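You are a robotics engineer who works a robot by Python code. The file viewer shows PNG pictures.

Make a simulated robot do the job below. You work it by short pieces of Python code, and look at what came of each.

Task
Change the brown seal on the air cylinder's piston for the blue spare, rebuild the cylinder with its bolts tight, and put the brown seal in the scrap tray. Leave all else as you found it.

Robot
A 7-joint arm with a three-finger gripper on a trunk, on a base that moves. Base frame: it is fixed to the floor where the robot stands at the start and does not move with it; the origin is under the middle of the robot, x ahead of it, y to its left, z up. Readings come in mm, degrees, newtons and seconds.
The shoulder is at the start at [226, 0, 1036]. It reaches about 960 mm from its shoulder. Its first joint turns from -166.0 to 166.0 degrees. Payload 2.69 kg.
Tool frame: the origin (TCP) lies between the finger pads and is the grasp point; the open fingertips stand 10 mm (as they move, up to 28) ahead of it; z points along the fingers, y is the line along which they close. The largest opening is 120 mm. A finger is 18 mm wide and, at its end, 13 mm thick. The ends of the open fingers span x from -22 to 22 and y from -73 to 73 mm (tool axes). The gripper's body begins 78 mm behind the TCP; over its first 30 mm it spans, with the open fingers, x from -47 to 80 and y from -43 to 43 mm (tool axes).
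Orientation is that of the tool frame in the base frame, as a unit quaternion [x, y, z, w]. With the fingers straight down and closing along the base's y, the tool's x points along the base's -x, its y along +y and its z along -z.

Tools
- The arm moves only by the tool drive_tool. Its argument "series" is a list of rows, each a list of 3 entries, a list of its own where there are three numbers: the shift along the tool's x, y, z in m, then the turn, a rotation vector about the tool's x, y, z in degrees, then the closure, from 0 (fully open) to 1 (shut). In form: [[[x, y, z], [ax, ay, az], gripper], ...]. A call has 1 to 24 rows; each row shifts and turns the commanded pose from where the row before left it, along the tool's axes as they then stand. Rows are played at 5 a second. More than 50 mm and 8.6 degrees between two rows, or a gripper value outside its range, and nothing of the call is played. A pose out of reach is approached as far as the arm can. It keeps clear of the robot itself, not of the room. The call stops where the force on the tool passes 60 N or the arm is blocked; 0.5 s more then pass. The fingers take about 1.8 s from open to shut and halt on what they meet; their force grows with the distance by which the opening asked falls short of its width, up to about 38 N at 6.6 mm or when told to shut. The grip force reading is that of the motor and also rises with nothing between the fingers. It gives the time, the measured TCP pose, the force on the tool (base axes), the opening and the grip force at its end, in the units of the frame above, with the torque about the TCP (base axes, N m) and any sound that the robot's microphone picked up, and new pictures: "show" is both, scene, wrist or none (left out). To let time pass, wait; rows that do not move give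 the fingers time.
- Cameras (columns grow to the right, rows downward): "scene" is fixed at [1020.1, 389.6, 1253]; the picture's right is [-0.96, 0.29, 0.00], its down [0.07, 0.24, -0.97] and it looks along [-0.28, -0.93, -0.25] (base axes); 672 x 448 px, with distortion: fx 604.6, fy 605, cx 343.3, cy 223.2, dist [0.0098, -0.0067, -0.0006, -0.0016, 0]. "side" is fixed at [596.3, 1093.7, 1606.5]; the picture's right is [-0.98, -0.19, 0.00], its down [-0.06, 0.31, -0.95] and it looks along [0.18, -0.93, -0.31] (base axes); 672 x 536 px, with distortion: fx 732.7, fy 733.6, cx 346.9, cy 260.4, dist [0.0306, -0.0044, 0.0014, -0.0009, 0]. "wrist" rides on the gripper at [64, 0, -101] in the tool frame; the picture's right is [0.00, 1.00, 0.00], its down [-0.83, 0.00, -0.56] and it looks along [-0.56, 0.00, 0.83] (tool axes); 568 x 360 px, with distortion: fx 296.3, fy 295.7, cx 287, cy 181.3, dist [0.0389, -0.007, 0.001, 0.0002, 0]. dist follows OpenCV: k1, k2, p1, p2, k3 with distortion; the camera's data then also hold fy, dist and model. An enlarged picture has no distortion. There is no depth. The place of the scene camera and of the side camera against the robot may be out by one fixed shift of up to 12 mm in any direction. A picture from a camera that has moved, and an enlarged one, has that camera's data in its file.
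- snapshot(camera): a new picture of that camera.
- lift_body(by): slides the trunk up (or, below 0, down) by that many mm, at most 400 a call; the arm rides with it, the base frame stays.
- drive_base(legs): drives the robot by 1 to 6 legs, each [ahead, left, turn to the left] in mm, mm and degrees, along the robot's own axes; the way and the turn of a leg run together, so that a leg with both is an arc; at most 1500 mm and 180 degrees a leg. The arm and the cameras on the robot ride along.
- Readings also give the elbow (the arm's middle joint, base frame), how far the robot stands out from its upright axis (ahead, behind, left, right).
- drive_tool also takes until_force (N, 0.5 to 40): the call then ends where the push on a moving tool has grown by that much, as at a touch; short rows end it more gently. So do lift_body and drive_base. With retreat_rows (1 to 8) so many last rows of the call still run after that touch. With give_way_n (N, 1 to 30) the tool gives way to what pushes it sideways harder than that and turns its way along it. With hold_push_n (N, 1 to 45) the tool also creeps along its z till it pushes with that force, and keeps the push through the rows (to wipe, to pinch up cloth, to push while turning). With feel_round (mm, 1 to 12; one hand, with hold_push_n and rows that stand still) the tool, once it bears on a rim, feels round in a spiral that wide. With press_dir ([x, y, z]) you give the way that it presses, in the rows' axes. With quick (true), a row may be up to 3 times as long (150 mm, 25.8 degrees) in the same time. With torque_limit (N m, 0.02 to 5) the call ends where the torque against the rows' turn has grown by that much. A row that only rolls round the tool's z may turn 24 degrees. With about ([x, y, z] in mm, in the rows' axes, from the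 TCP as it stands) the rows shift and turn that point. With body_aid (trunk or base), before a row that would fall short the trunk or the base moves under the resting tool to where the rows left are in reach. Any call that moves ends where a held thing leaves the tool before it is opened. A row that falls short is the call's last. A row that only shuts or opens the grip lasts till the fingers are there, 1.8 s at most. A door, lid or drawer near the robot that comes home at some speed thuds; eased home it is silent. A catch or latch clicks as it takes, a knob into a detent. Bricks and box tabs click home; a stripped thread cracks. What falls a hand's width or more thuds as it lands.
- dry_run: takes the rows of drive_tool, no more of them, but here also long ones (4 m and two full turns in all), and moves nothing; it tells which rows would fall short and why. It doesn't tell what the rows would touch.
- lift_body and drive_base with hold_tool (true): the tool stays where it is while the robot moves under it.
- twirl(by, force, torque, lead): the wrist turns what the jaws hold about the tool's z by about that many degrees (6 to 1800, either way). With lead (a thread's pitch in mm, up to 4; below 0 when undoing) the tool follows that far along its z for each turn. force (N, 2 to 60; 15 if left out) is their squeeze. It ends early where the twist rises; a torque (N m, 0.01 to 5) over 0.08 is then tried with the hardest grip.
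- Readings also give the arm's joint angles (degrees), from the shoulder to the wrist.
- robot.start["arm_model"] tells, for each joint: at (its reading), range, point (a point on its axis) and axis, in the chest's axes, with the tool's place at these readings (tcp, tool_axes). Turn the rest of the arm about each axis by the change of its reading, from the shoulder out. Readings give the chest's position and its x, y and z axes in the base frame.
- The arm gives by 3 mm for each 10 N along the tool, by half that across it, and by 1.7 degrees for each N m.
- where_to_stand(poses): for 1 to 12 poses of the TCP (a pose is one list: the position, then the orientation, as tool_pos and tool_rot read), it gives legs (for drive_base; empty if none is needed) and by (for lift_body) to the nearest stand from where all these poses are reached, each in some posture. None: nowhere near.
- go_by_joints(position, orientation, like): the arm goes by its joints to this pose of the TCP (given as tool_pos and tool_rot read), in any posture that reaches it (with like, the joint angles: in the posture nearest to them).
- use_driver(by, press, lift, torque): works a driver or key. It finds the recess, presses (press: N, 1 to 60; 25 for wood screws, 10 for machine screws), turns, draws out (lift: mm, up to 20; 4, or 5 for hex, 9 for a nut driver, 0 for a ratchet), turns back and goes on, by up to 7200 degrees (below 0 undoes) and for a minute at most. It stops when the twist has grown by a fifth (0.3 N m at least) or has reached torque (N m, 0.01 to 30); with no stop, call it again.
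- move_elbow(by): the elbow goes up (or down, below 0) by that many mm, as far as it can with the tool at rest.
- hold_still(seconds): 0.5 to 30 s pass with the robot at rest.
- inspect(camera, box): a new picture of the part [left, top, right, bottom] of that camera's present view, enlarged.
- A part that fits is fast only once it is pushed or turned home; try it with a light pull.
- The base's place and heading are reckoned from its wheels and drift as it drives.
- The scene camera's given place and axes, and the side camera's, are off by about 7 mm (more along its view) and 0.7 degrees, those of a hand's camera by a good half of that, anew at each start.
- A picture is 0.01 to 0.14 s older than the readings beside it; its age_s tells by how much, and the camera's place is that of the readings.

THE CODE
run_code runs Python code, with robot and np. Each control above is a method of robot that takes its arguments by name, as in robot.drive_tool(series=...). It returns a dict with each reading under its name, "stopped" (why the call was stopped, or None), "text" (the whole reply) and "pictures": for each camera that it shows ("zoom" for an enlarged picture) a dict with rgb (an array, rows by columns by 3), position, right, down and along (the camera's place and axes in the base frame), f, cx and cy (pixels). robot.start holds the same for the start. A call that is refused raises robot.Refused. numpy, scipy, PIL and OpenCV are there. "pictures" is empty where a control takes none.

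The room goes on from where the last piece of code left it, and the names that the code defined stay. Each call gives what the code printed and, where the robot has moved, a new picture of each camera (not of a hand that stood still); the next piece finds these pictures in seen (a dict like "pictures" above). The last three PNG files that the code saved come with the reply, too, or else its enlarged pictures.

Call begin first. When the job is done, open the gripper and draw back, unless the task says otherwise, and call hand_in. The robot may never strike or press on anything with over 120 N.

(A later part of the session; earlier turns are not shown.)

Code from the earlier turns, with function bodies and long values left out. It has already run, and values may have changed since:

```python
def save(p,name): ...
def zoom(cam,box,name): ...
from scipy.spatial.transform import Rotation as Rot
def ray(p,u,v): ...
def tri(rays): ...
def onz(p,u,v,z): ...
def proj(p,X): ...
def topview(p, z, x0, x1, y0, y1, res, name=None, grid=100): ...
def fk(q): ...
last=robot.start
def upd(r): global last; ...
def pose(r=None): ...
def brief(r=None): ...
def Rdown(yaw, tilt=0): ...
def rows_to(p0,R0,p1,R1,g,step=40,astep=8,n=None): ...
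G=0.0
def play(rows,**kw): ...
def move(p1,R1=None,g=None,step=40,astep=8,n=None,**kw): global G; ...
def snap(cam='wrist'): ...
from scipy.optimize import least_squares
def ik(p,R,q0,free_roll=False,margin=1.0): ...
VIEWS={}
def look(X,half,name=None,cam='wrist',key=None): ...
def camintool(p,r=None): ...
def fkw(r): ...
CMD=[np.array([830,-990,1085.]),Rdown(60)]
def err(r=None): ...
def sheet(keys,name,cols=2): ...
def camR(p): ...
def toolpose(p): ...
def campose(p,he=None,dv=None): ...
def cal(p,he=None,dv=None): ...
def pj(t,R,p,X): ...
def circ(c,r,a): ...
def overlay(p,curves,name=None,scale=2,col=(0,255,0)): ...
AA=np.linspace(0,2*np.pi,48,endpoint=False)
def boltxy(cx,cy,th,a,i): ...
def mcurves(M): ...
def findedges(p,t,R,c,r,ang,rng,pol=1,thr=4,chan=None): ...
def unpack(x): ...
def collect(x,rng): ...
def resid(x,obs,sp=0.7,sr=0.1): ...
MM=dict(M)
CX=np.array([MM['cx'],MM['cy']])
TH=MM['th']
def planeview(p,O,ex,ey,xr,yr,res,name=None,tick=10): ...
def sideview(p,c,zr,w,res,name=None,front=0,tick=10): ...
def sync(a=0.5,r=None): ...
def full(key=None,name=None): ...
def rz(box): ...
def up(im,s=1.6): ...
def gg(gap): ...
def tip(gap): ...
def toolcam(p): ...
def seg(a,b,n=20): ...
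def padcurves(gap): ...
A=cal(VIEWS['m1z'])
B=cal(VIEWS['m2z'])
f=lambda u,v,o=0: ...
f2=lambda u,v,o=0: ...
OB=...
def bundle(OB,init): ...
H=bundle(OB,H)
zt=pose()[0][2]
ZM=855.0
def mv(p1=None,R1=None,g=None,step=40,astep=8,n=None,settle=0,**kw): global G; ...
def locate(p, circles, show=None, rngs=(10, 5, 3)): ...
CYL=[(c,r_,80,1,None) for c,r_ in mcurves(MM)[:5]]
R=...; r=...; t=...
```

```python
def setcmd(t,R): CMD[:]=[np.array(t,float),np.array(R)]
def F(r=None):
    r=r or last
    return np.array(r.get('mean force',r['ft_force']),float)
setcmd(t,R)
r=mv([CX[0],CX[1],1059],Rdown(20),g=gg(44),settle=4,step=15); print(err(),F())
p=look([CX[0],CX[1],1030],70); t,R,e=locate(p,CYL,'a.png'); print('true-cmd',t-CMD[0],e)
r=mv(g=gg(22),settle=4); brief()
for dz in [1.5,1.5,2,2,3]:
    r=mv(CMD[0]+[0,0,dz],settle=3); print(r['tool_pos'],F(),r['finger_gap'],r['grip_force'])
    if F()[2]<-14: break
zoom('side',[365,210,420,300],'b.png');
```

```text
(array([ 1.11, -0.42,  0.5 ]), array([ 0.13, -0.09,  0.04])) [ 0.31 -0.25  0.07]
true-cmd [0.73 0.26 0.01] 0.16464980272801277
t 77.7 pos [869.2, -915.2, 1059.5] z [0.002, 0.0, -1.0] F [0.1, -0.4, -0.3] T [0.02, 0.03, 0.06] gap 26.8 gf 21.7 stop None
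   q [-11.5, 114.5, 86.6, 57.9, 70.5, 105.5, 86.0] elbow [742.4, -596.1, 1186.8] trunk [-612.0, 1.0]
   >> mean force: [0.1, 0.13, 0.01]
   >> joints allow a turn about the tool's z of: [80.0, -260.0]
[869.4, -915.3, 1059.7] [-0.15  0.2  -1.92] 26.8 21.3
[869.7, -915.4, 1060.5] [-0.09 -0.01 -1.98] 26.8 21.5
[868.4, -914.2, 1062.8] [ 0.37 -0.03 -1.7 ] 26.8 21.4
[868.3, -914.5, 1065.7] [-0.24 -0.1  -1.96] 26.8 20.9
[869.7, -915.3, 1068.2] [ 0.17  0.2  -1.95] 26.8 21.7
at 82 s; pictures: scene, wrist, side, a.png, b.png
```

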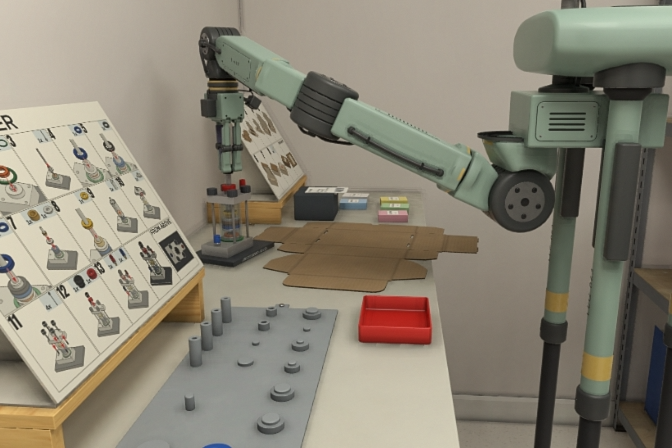

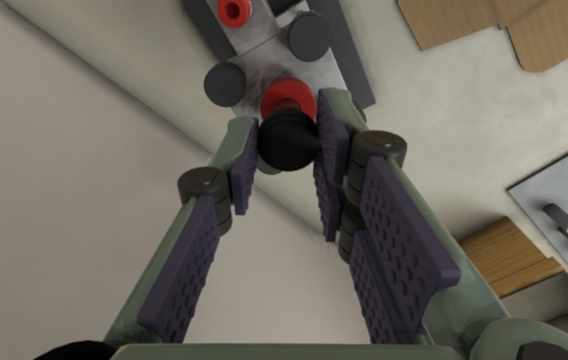

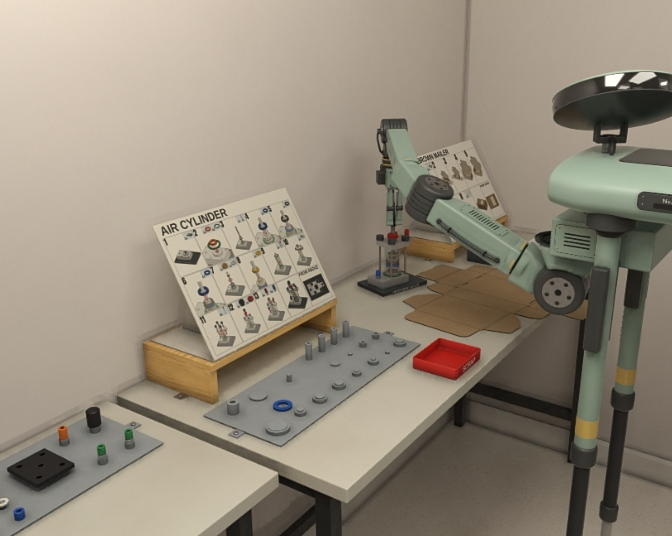

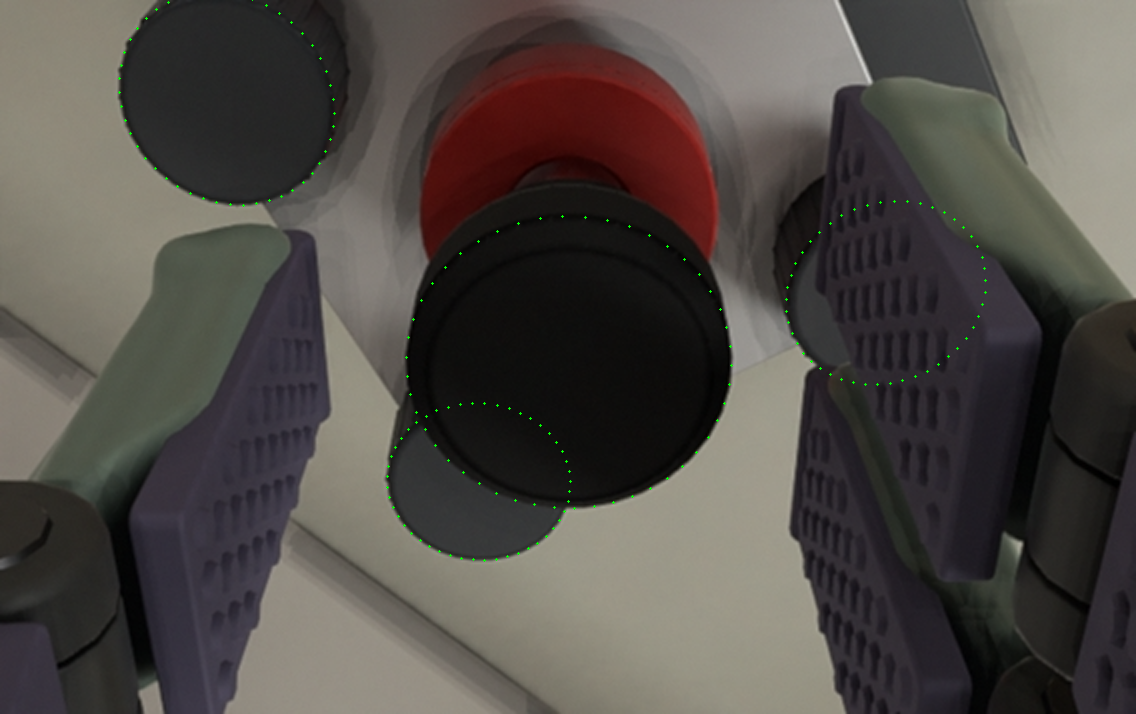

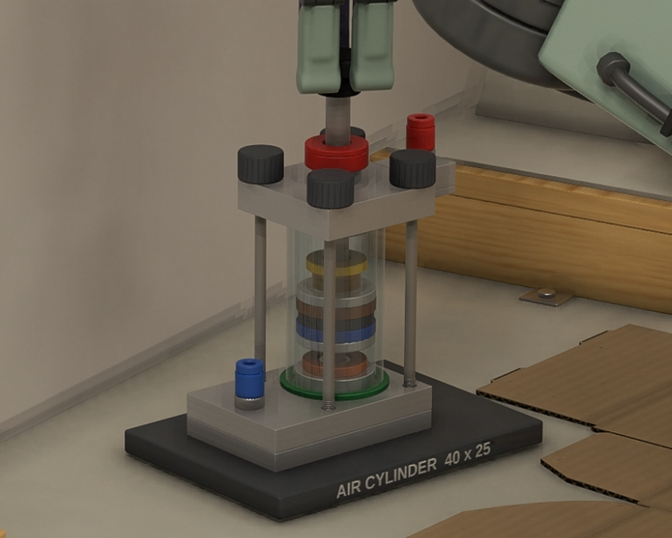

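```python
r=mv(CMD[0]+[0,0,20],step=2,until_force=4); brief()
r=mv(settle=3); print(r['tool_pos'],F())
zoom('side',[365,210,420,300],'b.png');
```

```text
STOP: stopped in row 10: the force on the tool changed by as much as was asked; the commanded pose now lies on the row's line, as far along as the tool got
  !! heard: pop
t 84.8 pos [868.7, -914.8, 1086.5] z [0.002, 0.0, -1.0] F [0.4, -1.0, 0.0] T [-0.01, -0.01, 0.03] gap 26.8 gf 22.3 stop stopped in row 10: the force on the tool changed by as much as was asked; the commanded pose now lies on the row's line, as far along as the tool got
   q [-9.4, 116.3, 86.3, 53.3, 70.3, 108.1, 87.9] elbow [733.2, -601.2, 1197.5] trunk [-613.0, 0.0]
   >> joints allow a turn about the tool's z of: [80.0, -260.0]
   >> heard: pop
   >> stopped in row 10: the force on the tool changed by as much as was asked; the commanded pose now lies on the row's line, as far along as the tool got
[868.7, -914.9, 1086.3] [-0.12  0.02 -0.31]
at 86 s; pictures: scene, wrist, side, b.png
```

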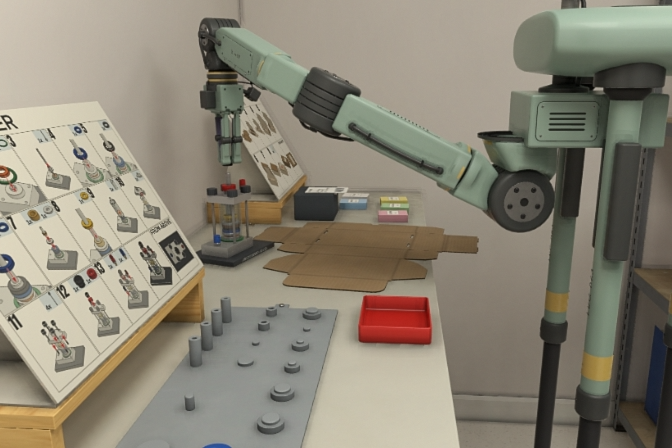

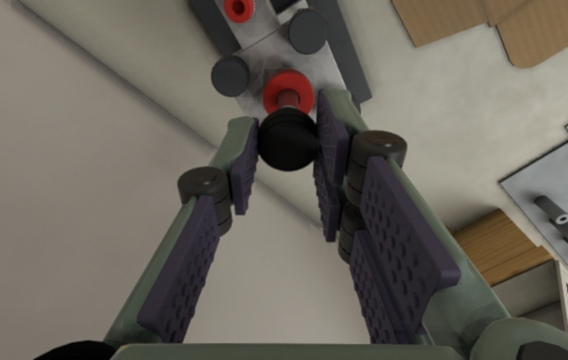

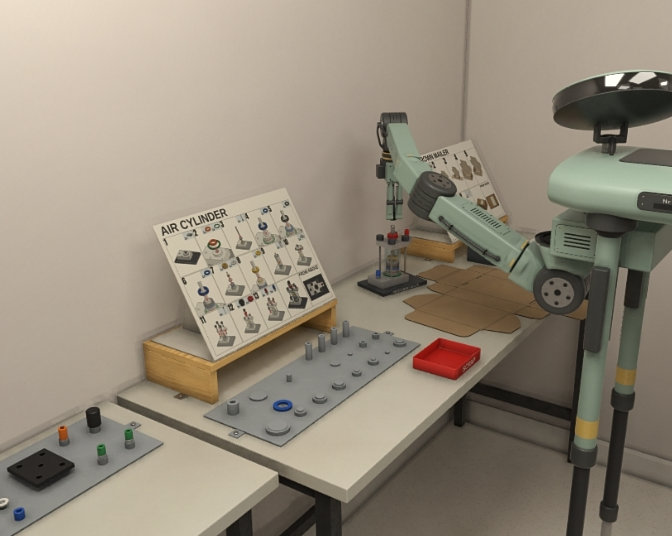

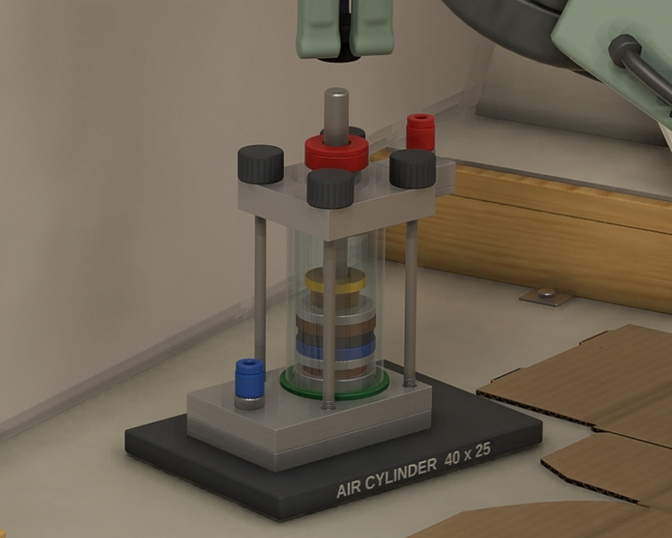

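```python
POSTS=[(H[k],3.3,180,1,None) for k in('p1','p2','p3','p4')]
r=mv(CMD[0]+[0,0,15])
r=mv([830,-750,1090],Rdown(30))
r=mv([880,-480,1000],Rdown(20))
r=mv([H['knob'][0],H['knob'][1],905],Rdown(20),settle=4,step=25); print(err(),last['elbow'])
p=look([905,-425,880],120); 
t,R,e=locate(p,POSTS); print('true-cmd',t-CMD[0],Rot.from_matrix(R@CMD[1].T).as_rotvec(degrees=True),e)
q=cal(p,dv=p['dv'])
overlay(q,[circ(c,r_,AA[::2]) for c,r_,*_ in POSTS]+[circ(H['knob'],5,AA[::2]),circ(H['collar'],10.5,AA[::2]),circ(t+R@[0,0,1059-MM['zk']],13.78,AA)],'a.png');
```

```text
(array([ 1.57, -0.46, -3.5 ]), array([-0.07, -0.25, -0.19])) [627.4, -190.5, 1099.8]
true-cmd [ 2.14 -0.67 -2.93] [-0.1  -0.28 -0.24] 0.3500302135971246
at 92 s; pictures: scene, wrist, side, a.png
```

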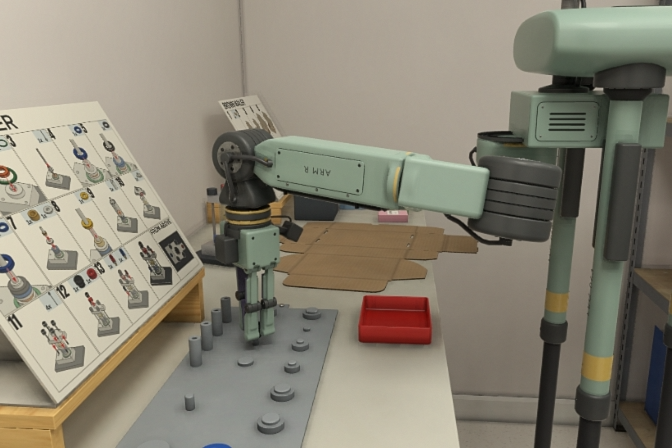

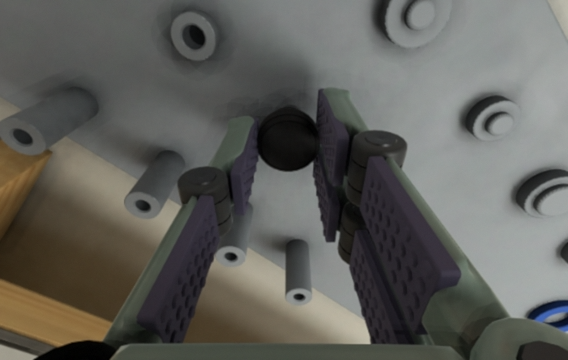

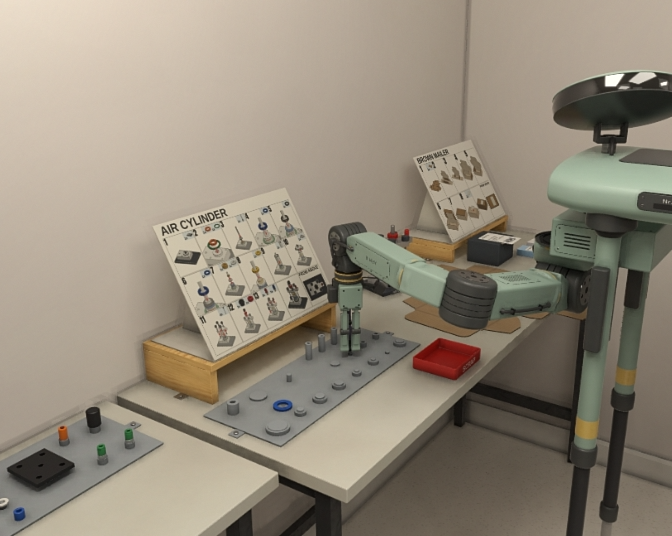

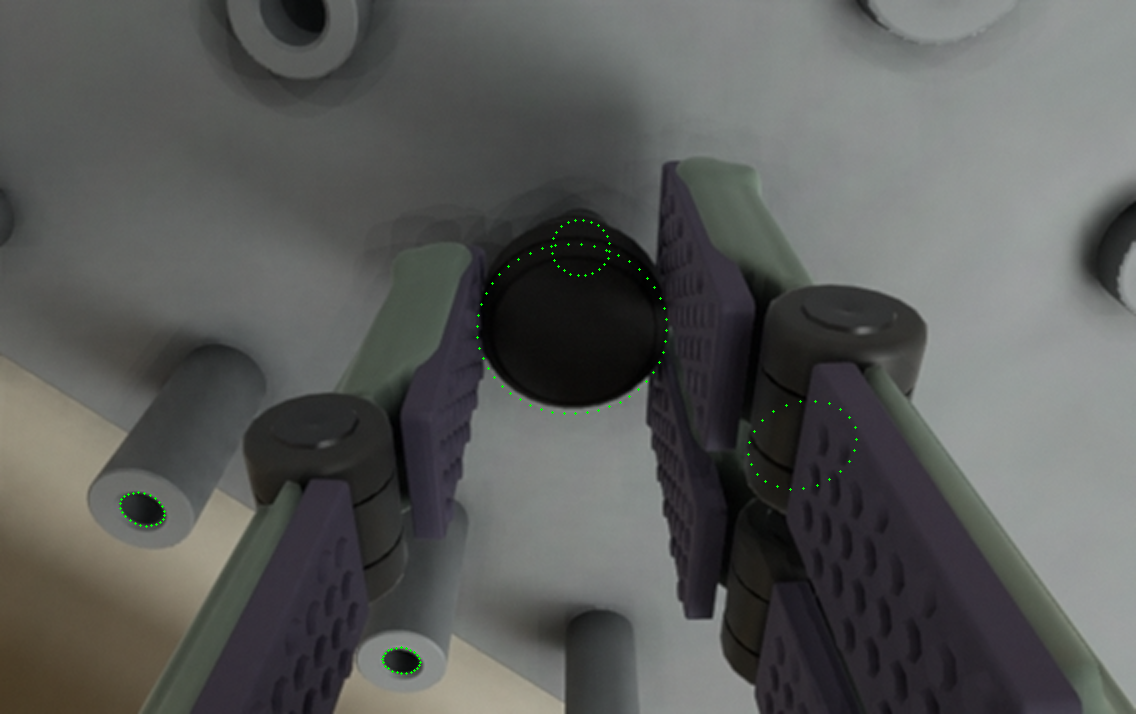

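```python
setcmd(t,R); Rt=Rdown(20)
tg=H['knob']-Rt@[0.7,0,0]
r=mv([tg[0],tg[1],895],Rt,settle=3); print(err())
r=mv([tg[0],tg[1],883],step=1.5,until_force=3); brief()
```

```text
(array([0.71, 0.4 , 0.2 ]), array([-0.04,  0.23,  0.15]))
  STOP: stopped in row 7: the force on the tool changed by as much as was asked; the commanded pose now lies on the row's line, as far along as the tool got
t 94.5 pos [901.6, -425.4, 887.7] z [-0.004, -0.001, -1.0] F [-0.3, -0.2, 0.1] T [0.01, 0.02, 0.01] gap 26.8 gf 21.3 stop stopped in row 7: the force on the tool changed by as much as was asked; the commanded pose now lies on the row's line, as far along as the tool got
   q [-86.2, 99.1, 83.5, 107.4, 79.2, 93.6, 113.7] elbow [626.9, -188.2, 1094.5] trunk [-613.0, 0.0]
   >> joints allow a turn about the tool's z of: [60.0, -170.0]
   >> stopped in row 7: the force on the tool changed by as much as was asked; the commanded pose now lies on the row's line, as far along as the tool got
at 94 s; pictures: scene, wrist, side
```

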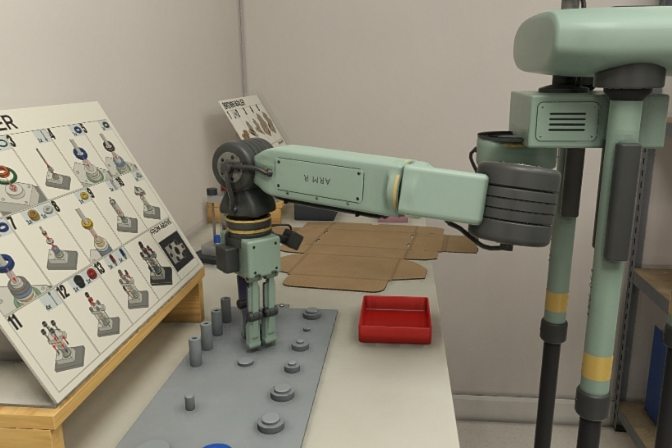

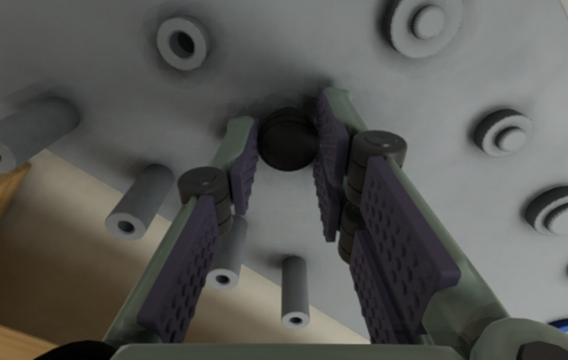

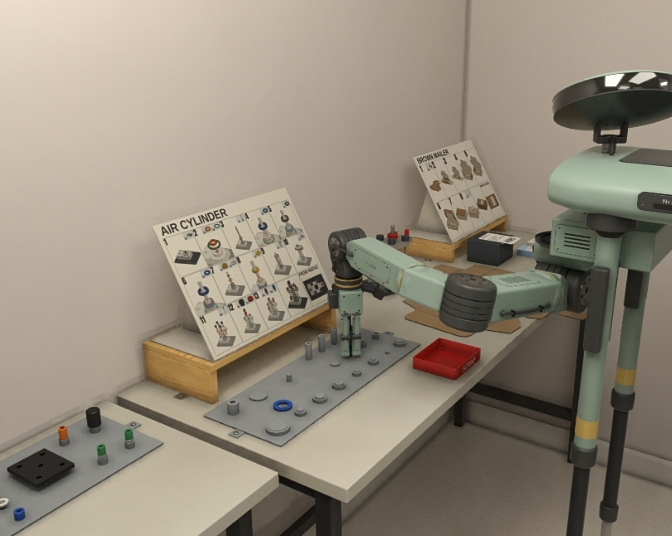

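```python
KNOB_Z=887.3
r=mv(g=gg(50),settle=1)
r=mv(CMD[0]+[0,0,50],settle=2); sync(0.5)
look(H['knob']+[0,0,10],50,'b.png',key='knob_placed')
r=mv([860,-520,1020],Rdown(20))
r=mv([835,-800,1090],Rdown(0))
r=mv([CX[0],CX[1],1080],Rdown(TH+90),settle=4); print(err())
BOLTS=CYL[:4]
p=look([CX[0],CX[1],1005],70); t,R,e=locate(p,BOLTS,'a.png'); print('true-cmd',t-CMD[0],Rot.from_matrix(R@CMD[1].T).as_rotvec(degrees=True),e)
```

```text
(array([-0.09, -0.52, -1.1 ]), array([ 0.06,  0.15, -0.05]))
true-cmd [ 0.18 -0.42 -0.66] [ 0.03  0.05 -0.09] 0.179871858126973
at 102 s; pictures: scene, wrist, side, b.png, a.png
```

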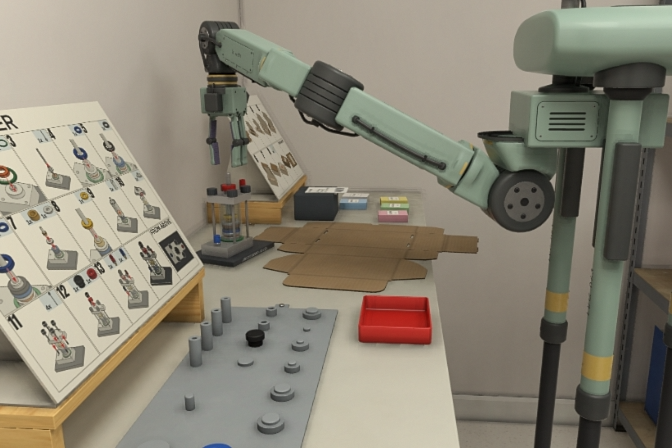

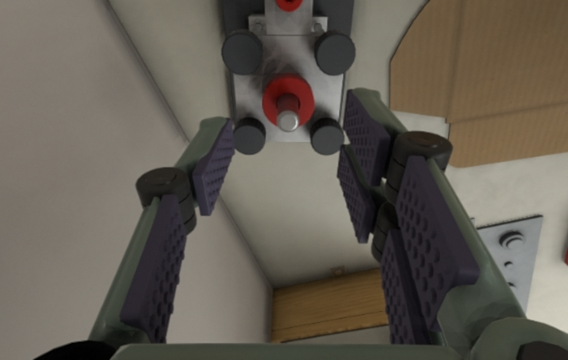

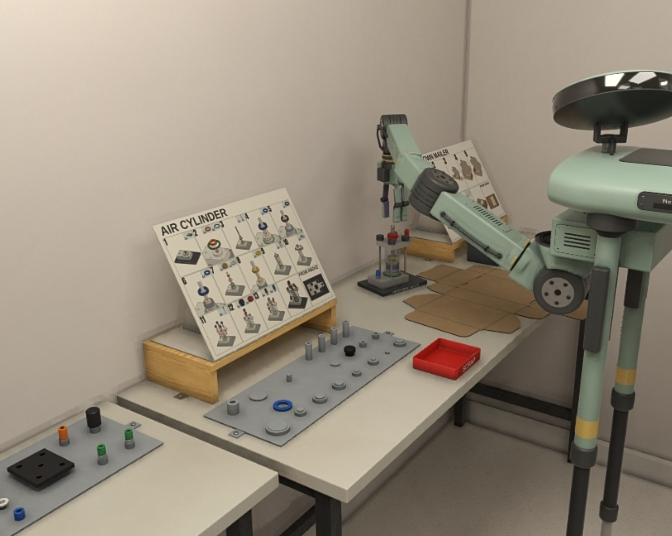

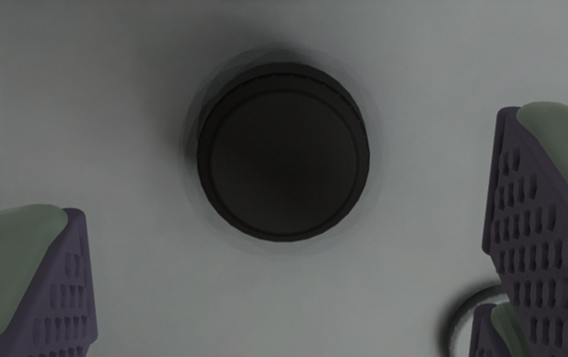

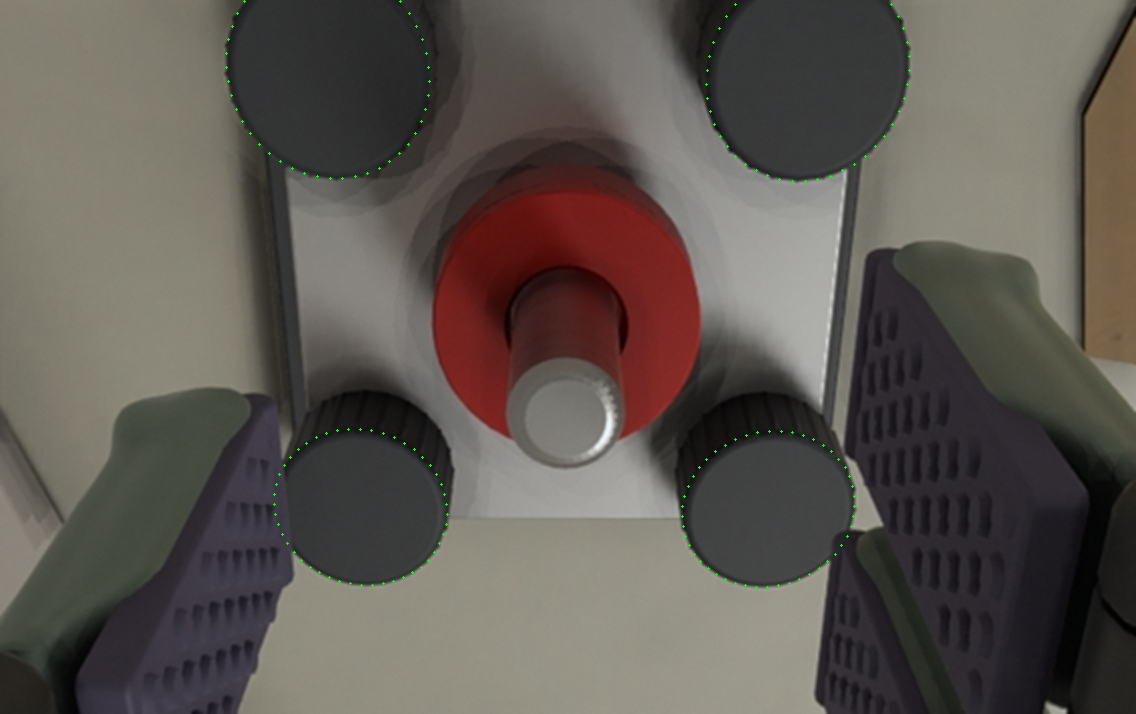

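```python
def onaxis(q,u,v,c):
    o,d=ray(q,u,v); s=((np.array(c[:2])-o[:2])@d[:2])/(d[:2]@d[:2]); return o+s*d
q=cal(p,dv=p['dv']); print('rod top',onaxis(q,*f2(566,419),CX),'collar top',onaxis(q,*f2(567,322),CX))
setcmd(t,R); Rt=Rdown(TH+90)
r=mv([CX[0],CX[1],1040],Rt,g=gg(40),settle=2,step=15); print(err())
r=mv([CX[0],CX[1],1029],step=1.5,until_force=3); brief(); print('tip',pose()[0][2]-tip(40))
zoom('side',[370,215,415,260],'b.png');
```

```text
rod top [ 868.15 -914.74 1037.08] collar top [ 867.99 -914.6  1008.74]
(array([ 0.31,  0.78, -0.9 ]), array([ 0.06,  0.15, -0.05]))
  STOP: stopped in row 8: the force on the tool changed by as much as was asked; the commanded pose now lies on the row's line, as far along as the tool got
t 105.3 pos [868.4, -912.9, 1032.3] z [-0.003, 0.001, -1.0] F [-1.4, 0.2, 0.6] T [-0.01, 0.01, -0.02] gap 39.6 gf 0.1 stop stopped in row 8: the force on the tool changed by as much as was asked; the commanded pose now lies on the row's line, as far along as the tool got
   q [-13.3, 115.4, 91.7, 62.0, 66.6, 100.3, 57.0] elbow [742.2, -584.2, 1186.8] trunk [-613.0, 0.0]
   >> joints allow a turn about the tool's z of: [110.0, -230.0]
   >> stopped in row 8: the force on the tool changed by as much as was asked; the commanded pose now lies on the row's line, as far along as the tool got
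tip 1004.3776381697016
at 105 s; pictures: scene, wrist, side, b.png
```

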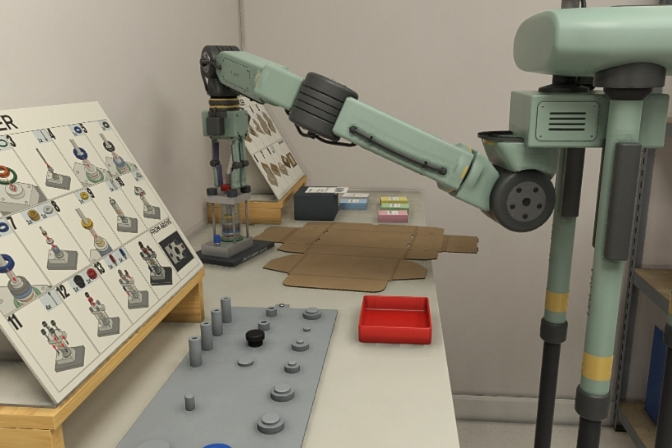

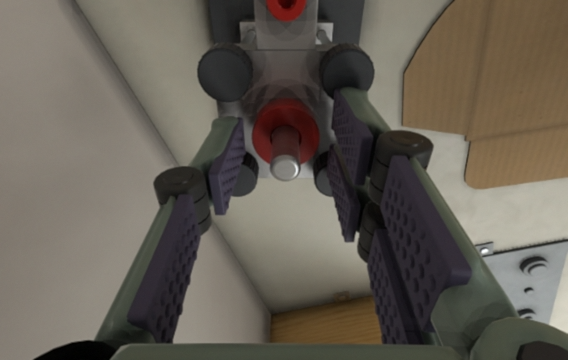

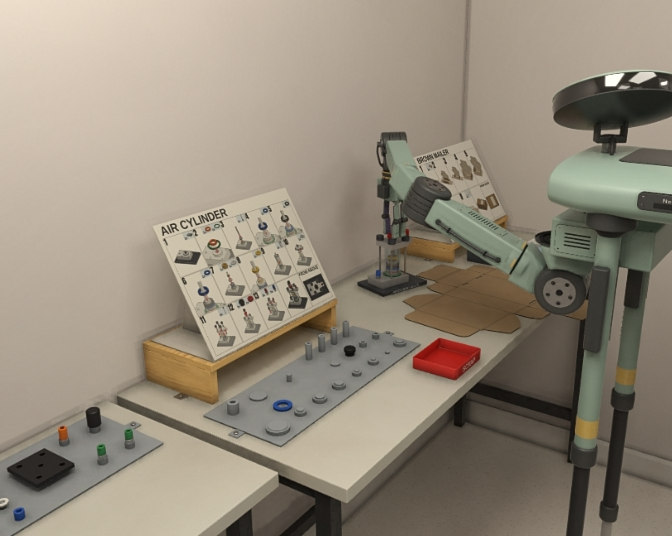

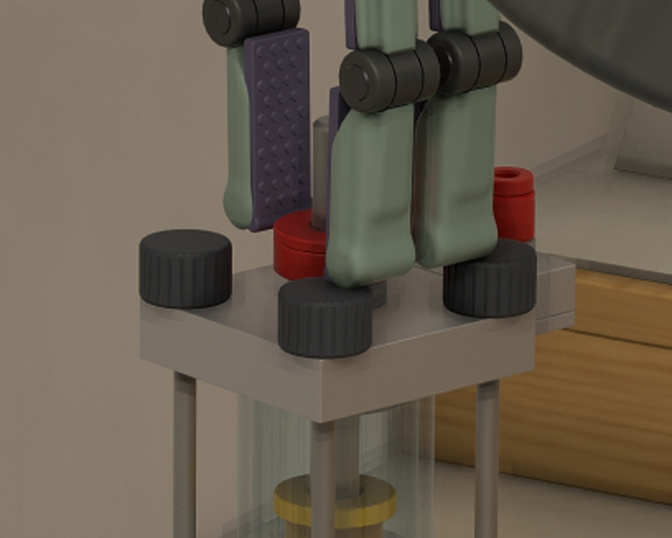

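```python
def loc(circles,X,half=70,show=None,do=False):
    p=look(X,half); t,R,e=locate(p,circles,show)
    print('  true',t,'true-cmd',t-CMD[0],Rot.from_matrix(R@CMD[1].T).as_rotvec(degrees=True),'rms',round(e,2))
    if do: setcmd(t,R)
    return p,t,R
p,t,R=loc(BOLTS,[*CX,1005],show='a.png',do=True)
r=mv([*CX,1037],Rt,settle=1)
r=mv([*CX,1033.2],Rt,settle=3)
p,t,R=loc(BOLTS,[*CX,1005]); COL_T=(t,R)
r=mv(g=gg(22),settle=4); brief()
r=mv(CMD[0]+[0,0,14],step=1.5,until_force=20); brief()
zoom('side',[370,215,415,260],'b.png');
```

```text
true [ 867.78 -913.7  1031.87] true-cmd [-0.3   0.98 -0.43] [ 0.01  0.13 -0.1 ] rms 0.25
  true [ 868.35 -914.43 1033.41] true-cmd [0.27 0.25 0.21] [ 0.08  0.09 -0.05] rms 0.22
t 108.7 pos [868.4, -915.7, 1033.4] z [-0.001, 0.002, -1.0] F [-1.1, -0.1, 0.2] T [0.0, -0.04, -0.01] gap 29.7 gf 36.9 stop None
   q [-13.1, 115.4, 91.7, 61.7, 66.6, 100.5, 56.7] elbow [744.6, -583.5, 1189.9] trunk [-613.0, 0.0]
   >> mean force: [-0.01, 0.23, 0.03]
   >> joints allow a turn about the tool's z of: [110.0, -230.0]
  !! heard: pop
t 111.4 pos [868.6, -916.0, 1048.6] z [0.0, 0.0, -1.0] F [-1.0, 0.7, 0.5] T [-0.01, 0.03, 0.01] gap 29.7 gf 36.1 stop None
   q [-12.1, 116.3, 91.4, 59.5, 66.3, 102.0, 57.4] elbow [738.3, -586.6, 1194.1] trunk [-613.0, 0.0]
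   >> joints allow a turn about the tool's z of: [110.0, -230.0]
   >> heard: pop
at 111 s; pictures: scene, wrist, side, a.png, b.png
```

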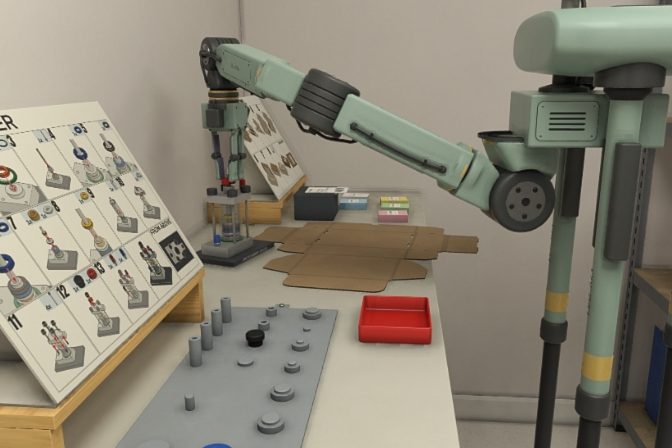

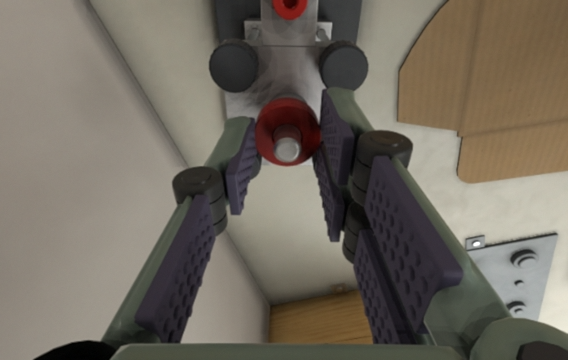

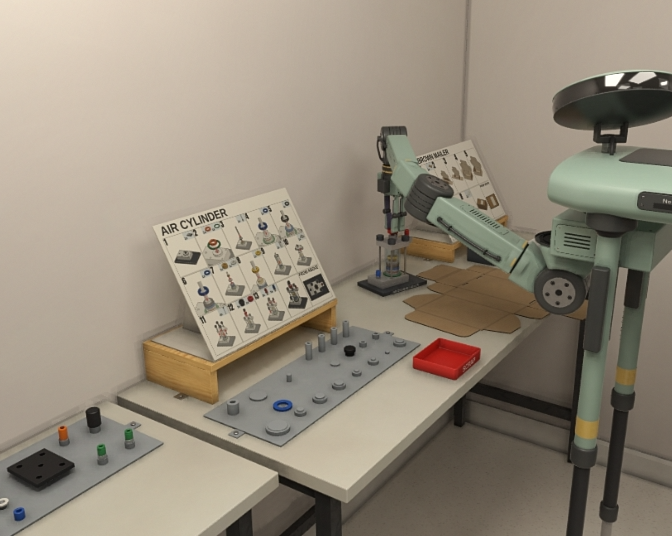

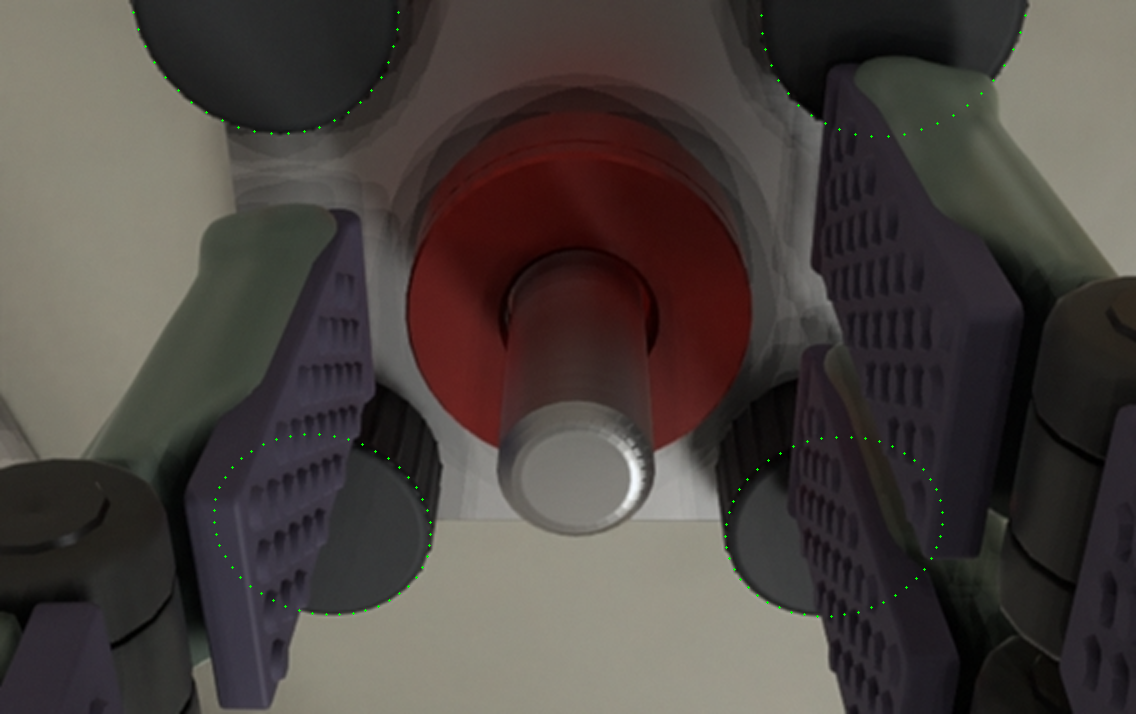

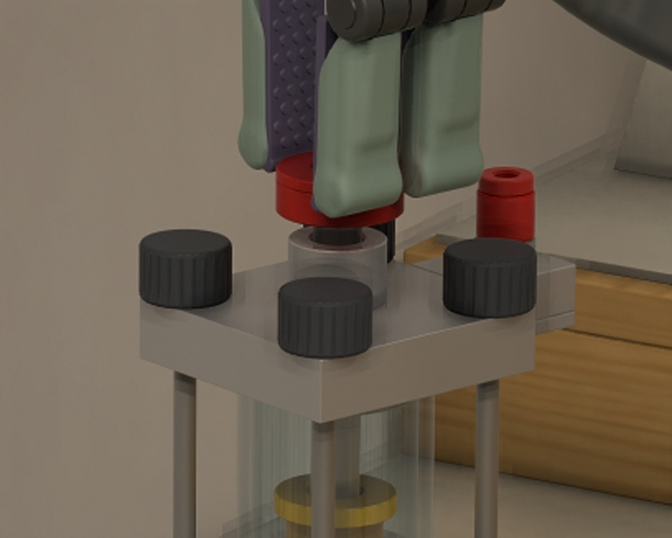

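```python
r=mv([*CX,1082],step=4,until_force=6); print(r['finger_gap'],F())
r=mv([830,-750,1090],Rdown(40))
r=mv([890,-450,1000],Rdown(20))
r=mv([*H['collar'][:2],915],Rdown(20),settle=4,step=25); print(err(),last['elbow'])
KNOBC=(H['knob']*[1,1,0]+[0,0,ZM+16.7],13.78,80,1,None)
p,t,R=loc(POSTS,H['collar']+[0,0,10],120,do=True)
q=cal(p,dv=p['dv'])
overlay(q,[circ(c,r_,AA[::2]) for c,r_,*_ in POSTS+[KNOBC]]+[circ(H['collar'],10.5,AA[::2]),circ(t+R@[0,0,1033.4-1008.8],15,AA),circ(t+R@[0,0,1033.4-1008.8],7,AA)],'a.png');
```

```text
29.7 [ 0.5 -0.1  0. ]
(array([-1.71, -0.69,  0.8 ]), array([0.  , 0.  , 0.51])) [614.1, -184.5, 1107.1]
  true [ 921.69 -371.49  915.46] true-cmd [-1.32 -0.78  0.46] [-0.08 -0.07  0.44] rms 0.35
at 119 s; pictures: scene, wrist, side, a.png
```

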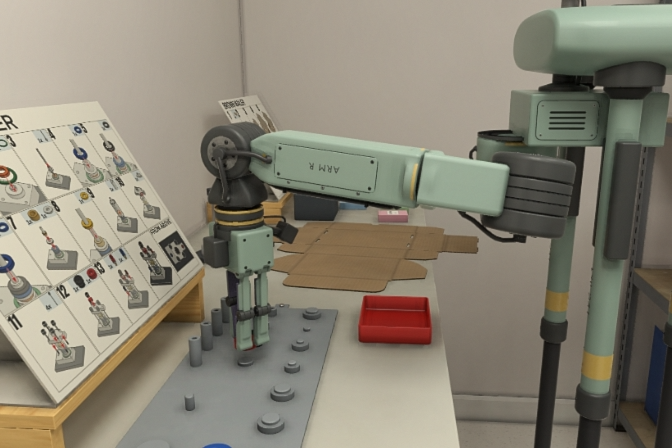

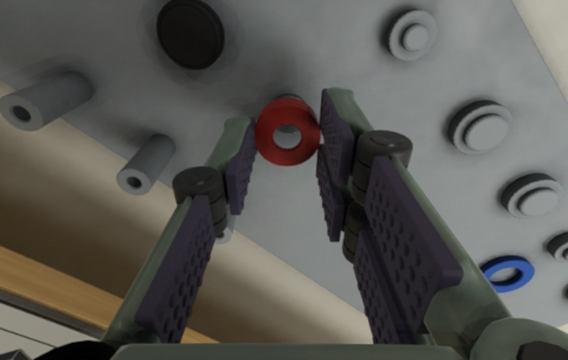

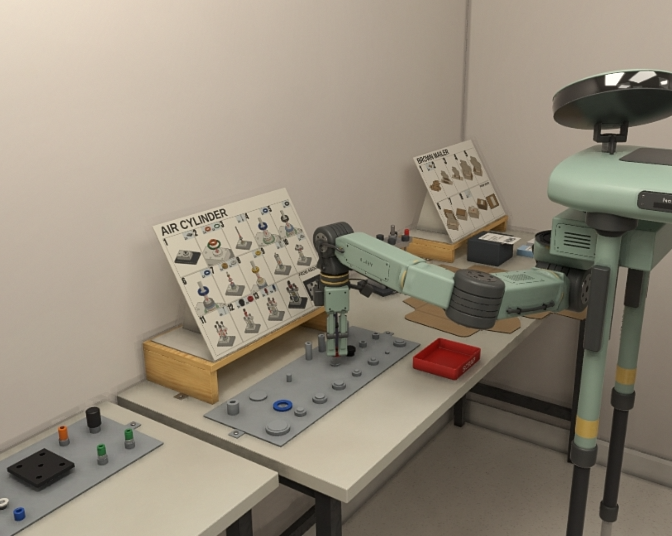

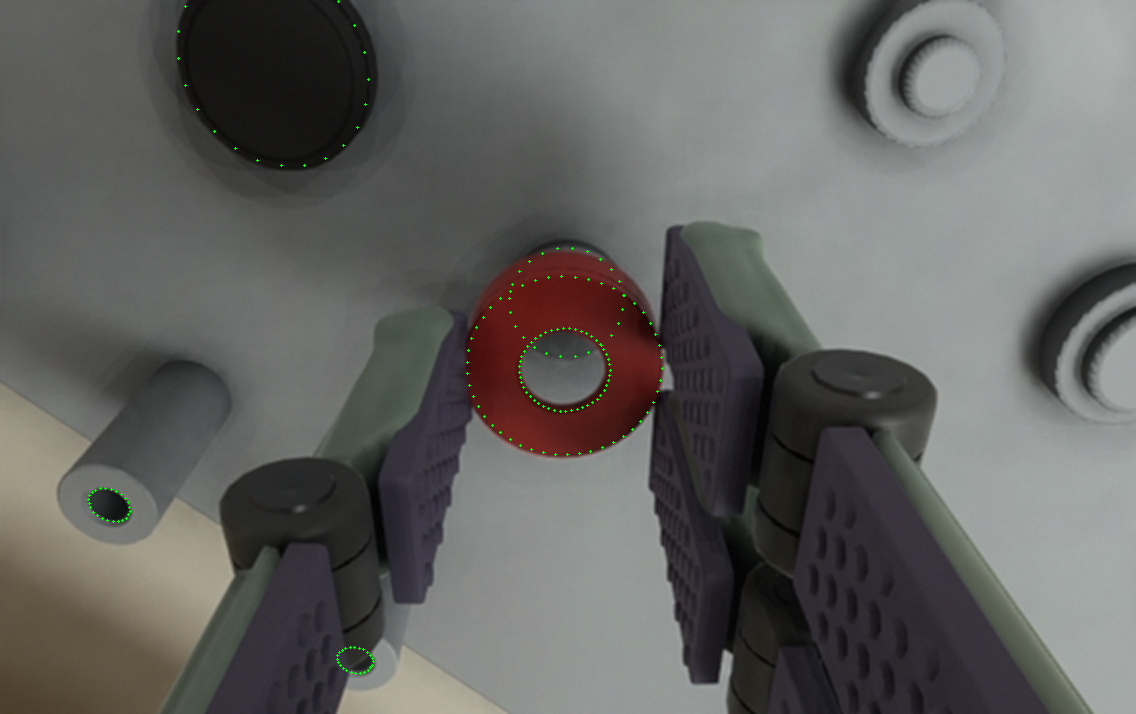

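```python
Rt=Rdown(20)
r=mv([*H['collar'][:2],897],Rt,settle=2); print(err())
r=mv([*H['collar'][:2],885],step=1.5,until_force=3); print(r['tool_pos'])
COLLAR_Z=pose()[0][2]
r=mv(g=gg(44),settle=1)
r=mv(CMD[0]+[0,0,50],settle=2)
look(H['collar']+[0,0,10],50,'b.png',key='collar_placed')
BXY=[boltxy(*CX,TH,MM['a'],i) for i in range(4)]
FIT=mcurves(MM)[5][0][:2]
def clear2d(c,yaw,gap,obs,th=13):
    R=Rdown(yaw); out=[]
    for o,r_ in obs:
        d=R.T@np.r_[o-c,0]; m=1e9
        for x0,x1,y0,y1 in[(-22,22,gap/2,gap/2+th),(-9,9,-gap/2-th,-gap/2)]:
            m=min(m,np.hypot(max(x0-d[0],0,d[0]-x1),max(y0-d[1],0,d[1]-y1))-r_)
        out.append(m)
    return min(out)
for i in range(4):
    obs=[(CX,12),(FIT,7.6)]+[(BXY[j],11.2) for j in range(4) if j!=i]
    ys=np.arange(-90,290,1); ok=np.array([min(clear2d(BXY[i],y,g_,obs) for g_ in(21,28))>1.2 for y in ys])
    ch=np.flatnonzero(np.diff(np.r_[0,ok,0])); print(i,BXY[i],[(ys[a],ys[b-1]) for a,b in ch.reshape(-1,2)])
```

```text
(array([-0.91,  0.91,  0.1 ]), array([-0.11, -0.02, -0.19]))
  STOP: stopped in row 7: the force on the tool changed by as much as was asked; the commanded pose now lies on the row's line, as far along as the tool got
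[922.1, -370.4, 891.1]
0 [ 904.59 -912.47] [(np.int64(-49), np.int64(19)), (np.int64(168), np.int64(236))]
1 [ 865.88 -878.18] [(np.int64(-90), np.int64(-34)), (np.int64(41), np.int64(109)), (np.int64(258), np.int64(289))]
2 [ 831.59 -916.89] [(np.int64(-12), np.int64(56)), (np.int64(162), np.int64(199))]
3 [ 870.3  -951.18] [(np.int64(-90), np.int64(-71)), (np.int64(78), np.int64(115)), (np.int64(221), np.int64(289))]
at 124 s; pictures: scene, wrist, side, b.png
```

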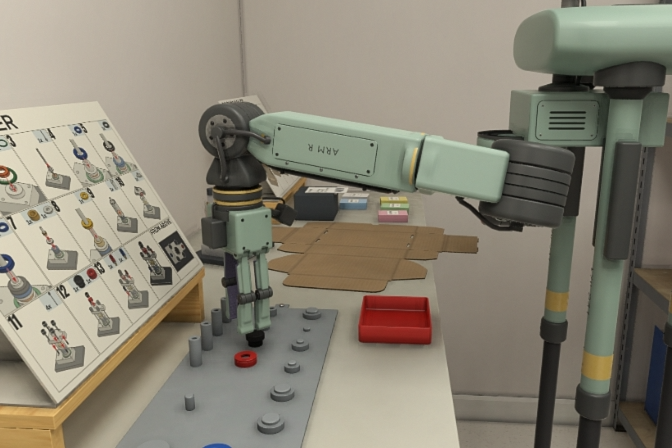

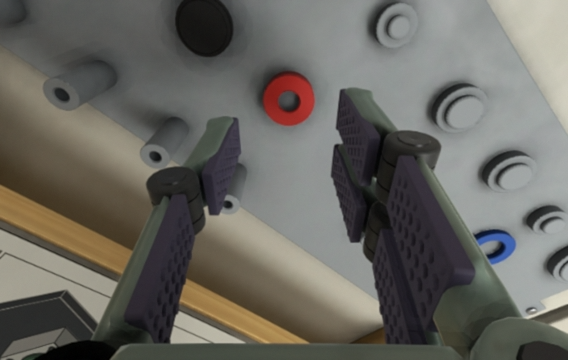

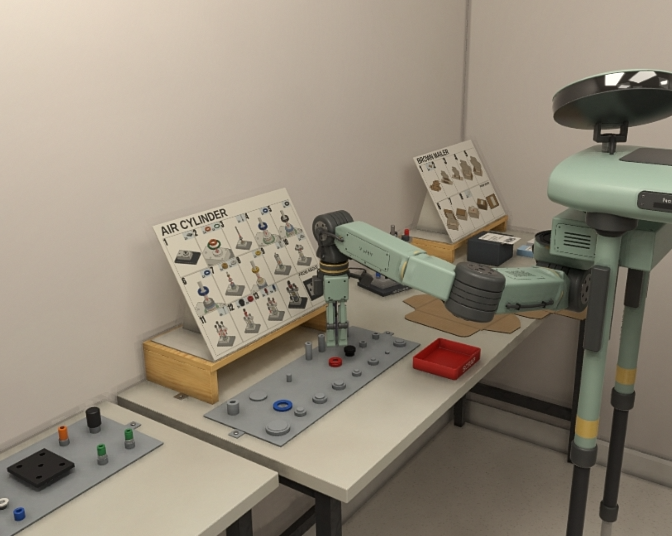

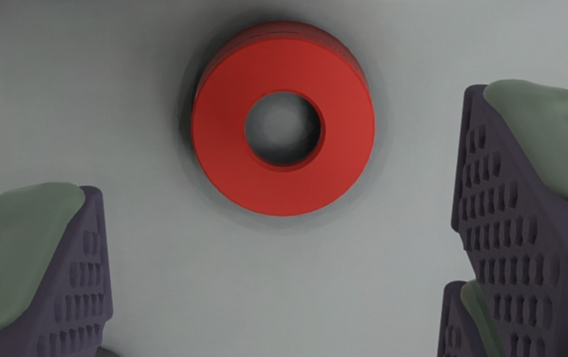

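```python
def tochest(p,R,r=None):
    r=r or last; A=np.array(r['chest axes']).T
    return A.T@(np.array(p)-np.array(r['chest position'])),A.T@R
q0=np.array([-12,116,88,58,68,105,80.])
for i in range(4):
    zs=[]
    for z in range(1110,1175,4):
        q,e=ik(*tochest([*BXY[i],z],Rdown(20)),q0,True)
        if e<0.5: zs.append((z,q))
    print(i,zs[-1])
    for z in (1136,1146):
        print('   ',z,robot.dry_run(series=rows_to(CMD[0],CMD[1],np.array([*BXY[i],z]),Rdown(20),G,n=1))['text'])
```

```text
0 (1146, array([  9.33, 122.26, 115.99,  16.46,  56.33, 114.  ,  79.58]))
    1136 every row is in reach
    1146 every row is in reach
1 (1158, array([-11.38, 123.  ,  85.94,  49.32,  65.91, 113.58,  80.  ]))
    1136 every row is in reach
    1146 every row is in reach
2 (1158, array([ -5.64, 123.  ,  86.5 ,  48.22,  66.05, 113.64,  80.  ]))
    1136 every row is in reach
    1146 every row is in reach
3 (1142, array([ 14.41, 121.57, 115.24,  15.56,  57.54, 114.  ,  79.48]))
    1136 every row is in reach
    1146 every row is in reach
at 124 s; pictures: scene, wrist, side
```

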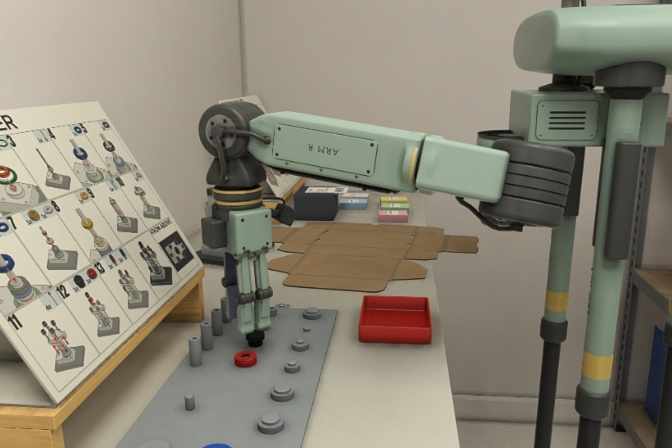

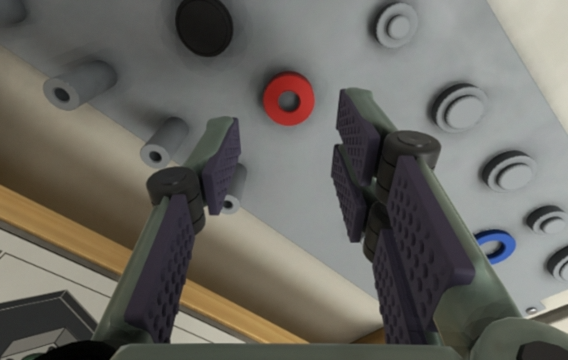

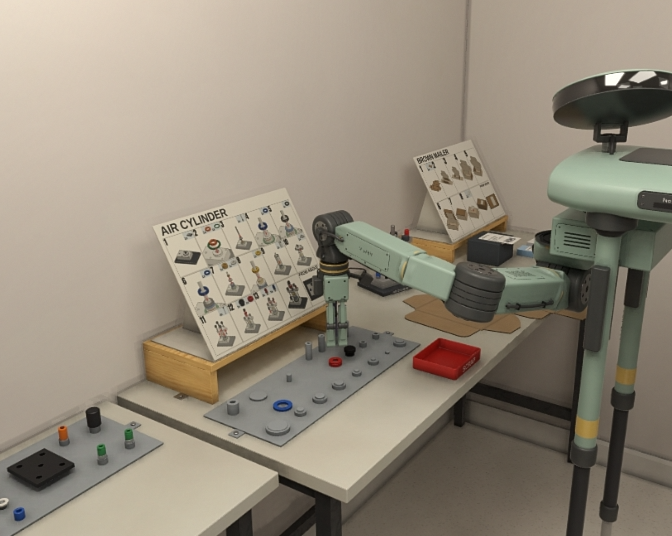

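```python
r=mv([870,-500,1020],Rdown(20))
r=mv([820,-800,1085],Rdown(0),g=gg(29))
r=mv([*BXY[2],1075],Rdown(-8),settle=3)
p,t,R=loc(BOLTS,[*CX,1005],show='a.png',do=True)
r=mv([*BXY[2],1040],Rdown(-8),step=12,settle=2)
r=mv([*BXY[2],1022.5],step=3,until_force=4,settle=2); brief()
p,t,R=loc(BOLTS,[*CX,1005],90,show='a.png')
zoom('side',[370,215,415,260],'b.png');
```

```text
true [ 830.1  -917.88 1074.09] true-cmd [-1.48 -0.99 -0.91] [ 0.06 -0.18 -0.2 ] rms 0.2
t 131.5 pos [830.2, -915.3, 1021.9] z [0.004, 0.002, -1.0] F [0.2, -0.3, -0.1] T [0.01, 0.02, 0.01] gap 28.8 gf 0.1 stop None
   q [-15.6, 112.0, 85.0, 71.8, 70.6, 101.2, 105.0] elbow [757.8, -572.6, 1179.3] trunk [-615.0, -2.0]
   >> mean force: [0.48, -0.2, -0.03]
   >> joints allow a turn about the tool's z of: [70.0, -280.0]
  true [ 830.74 -915.65 1021.66] true-cmd [-0.85  1.24 -0.84] [ 0.04 -0.19 -0.18] rms 0.21
at 132 s; pictures: scene, wrist, side, a.png, b.png
```

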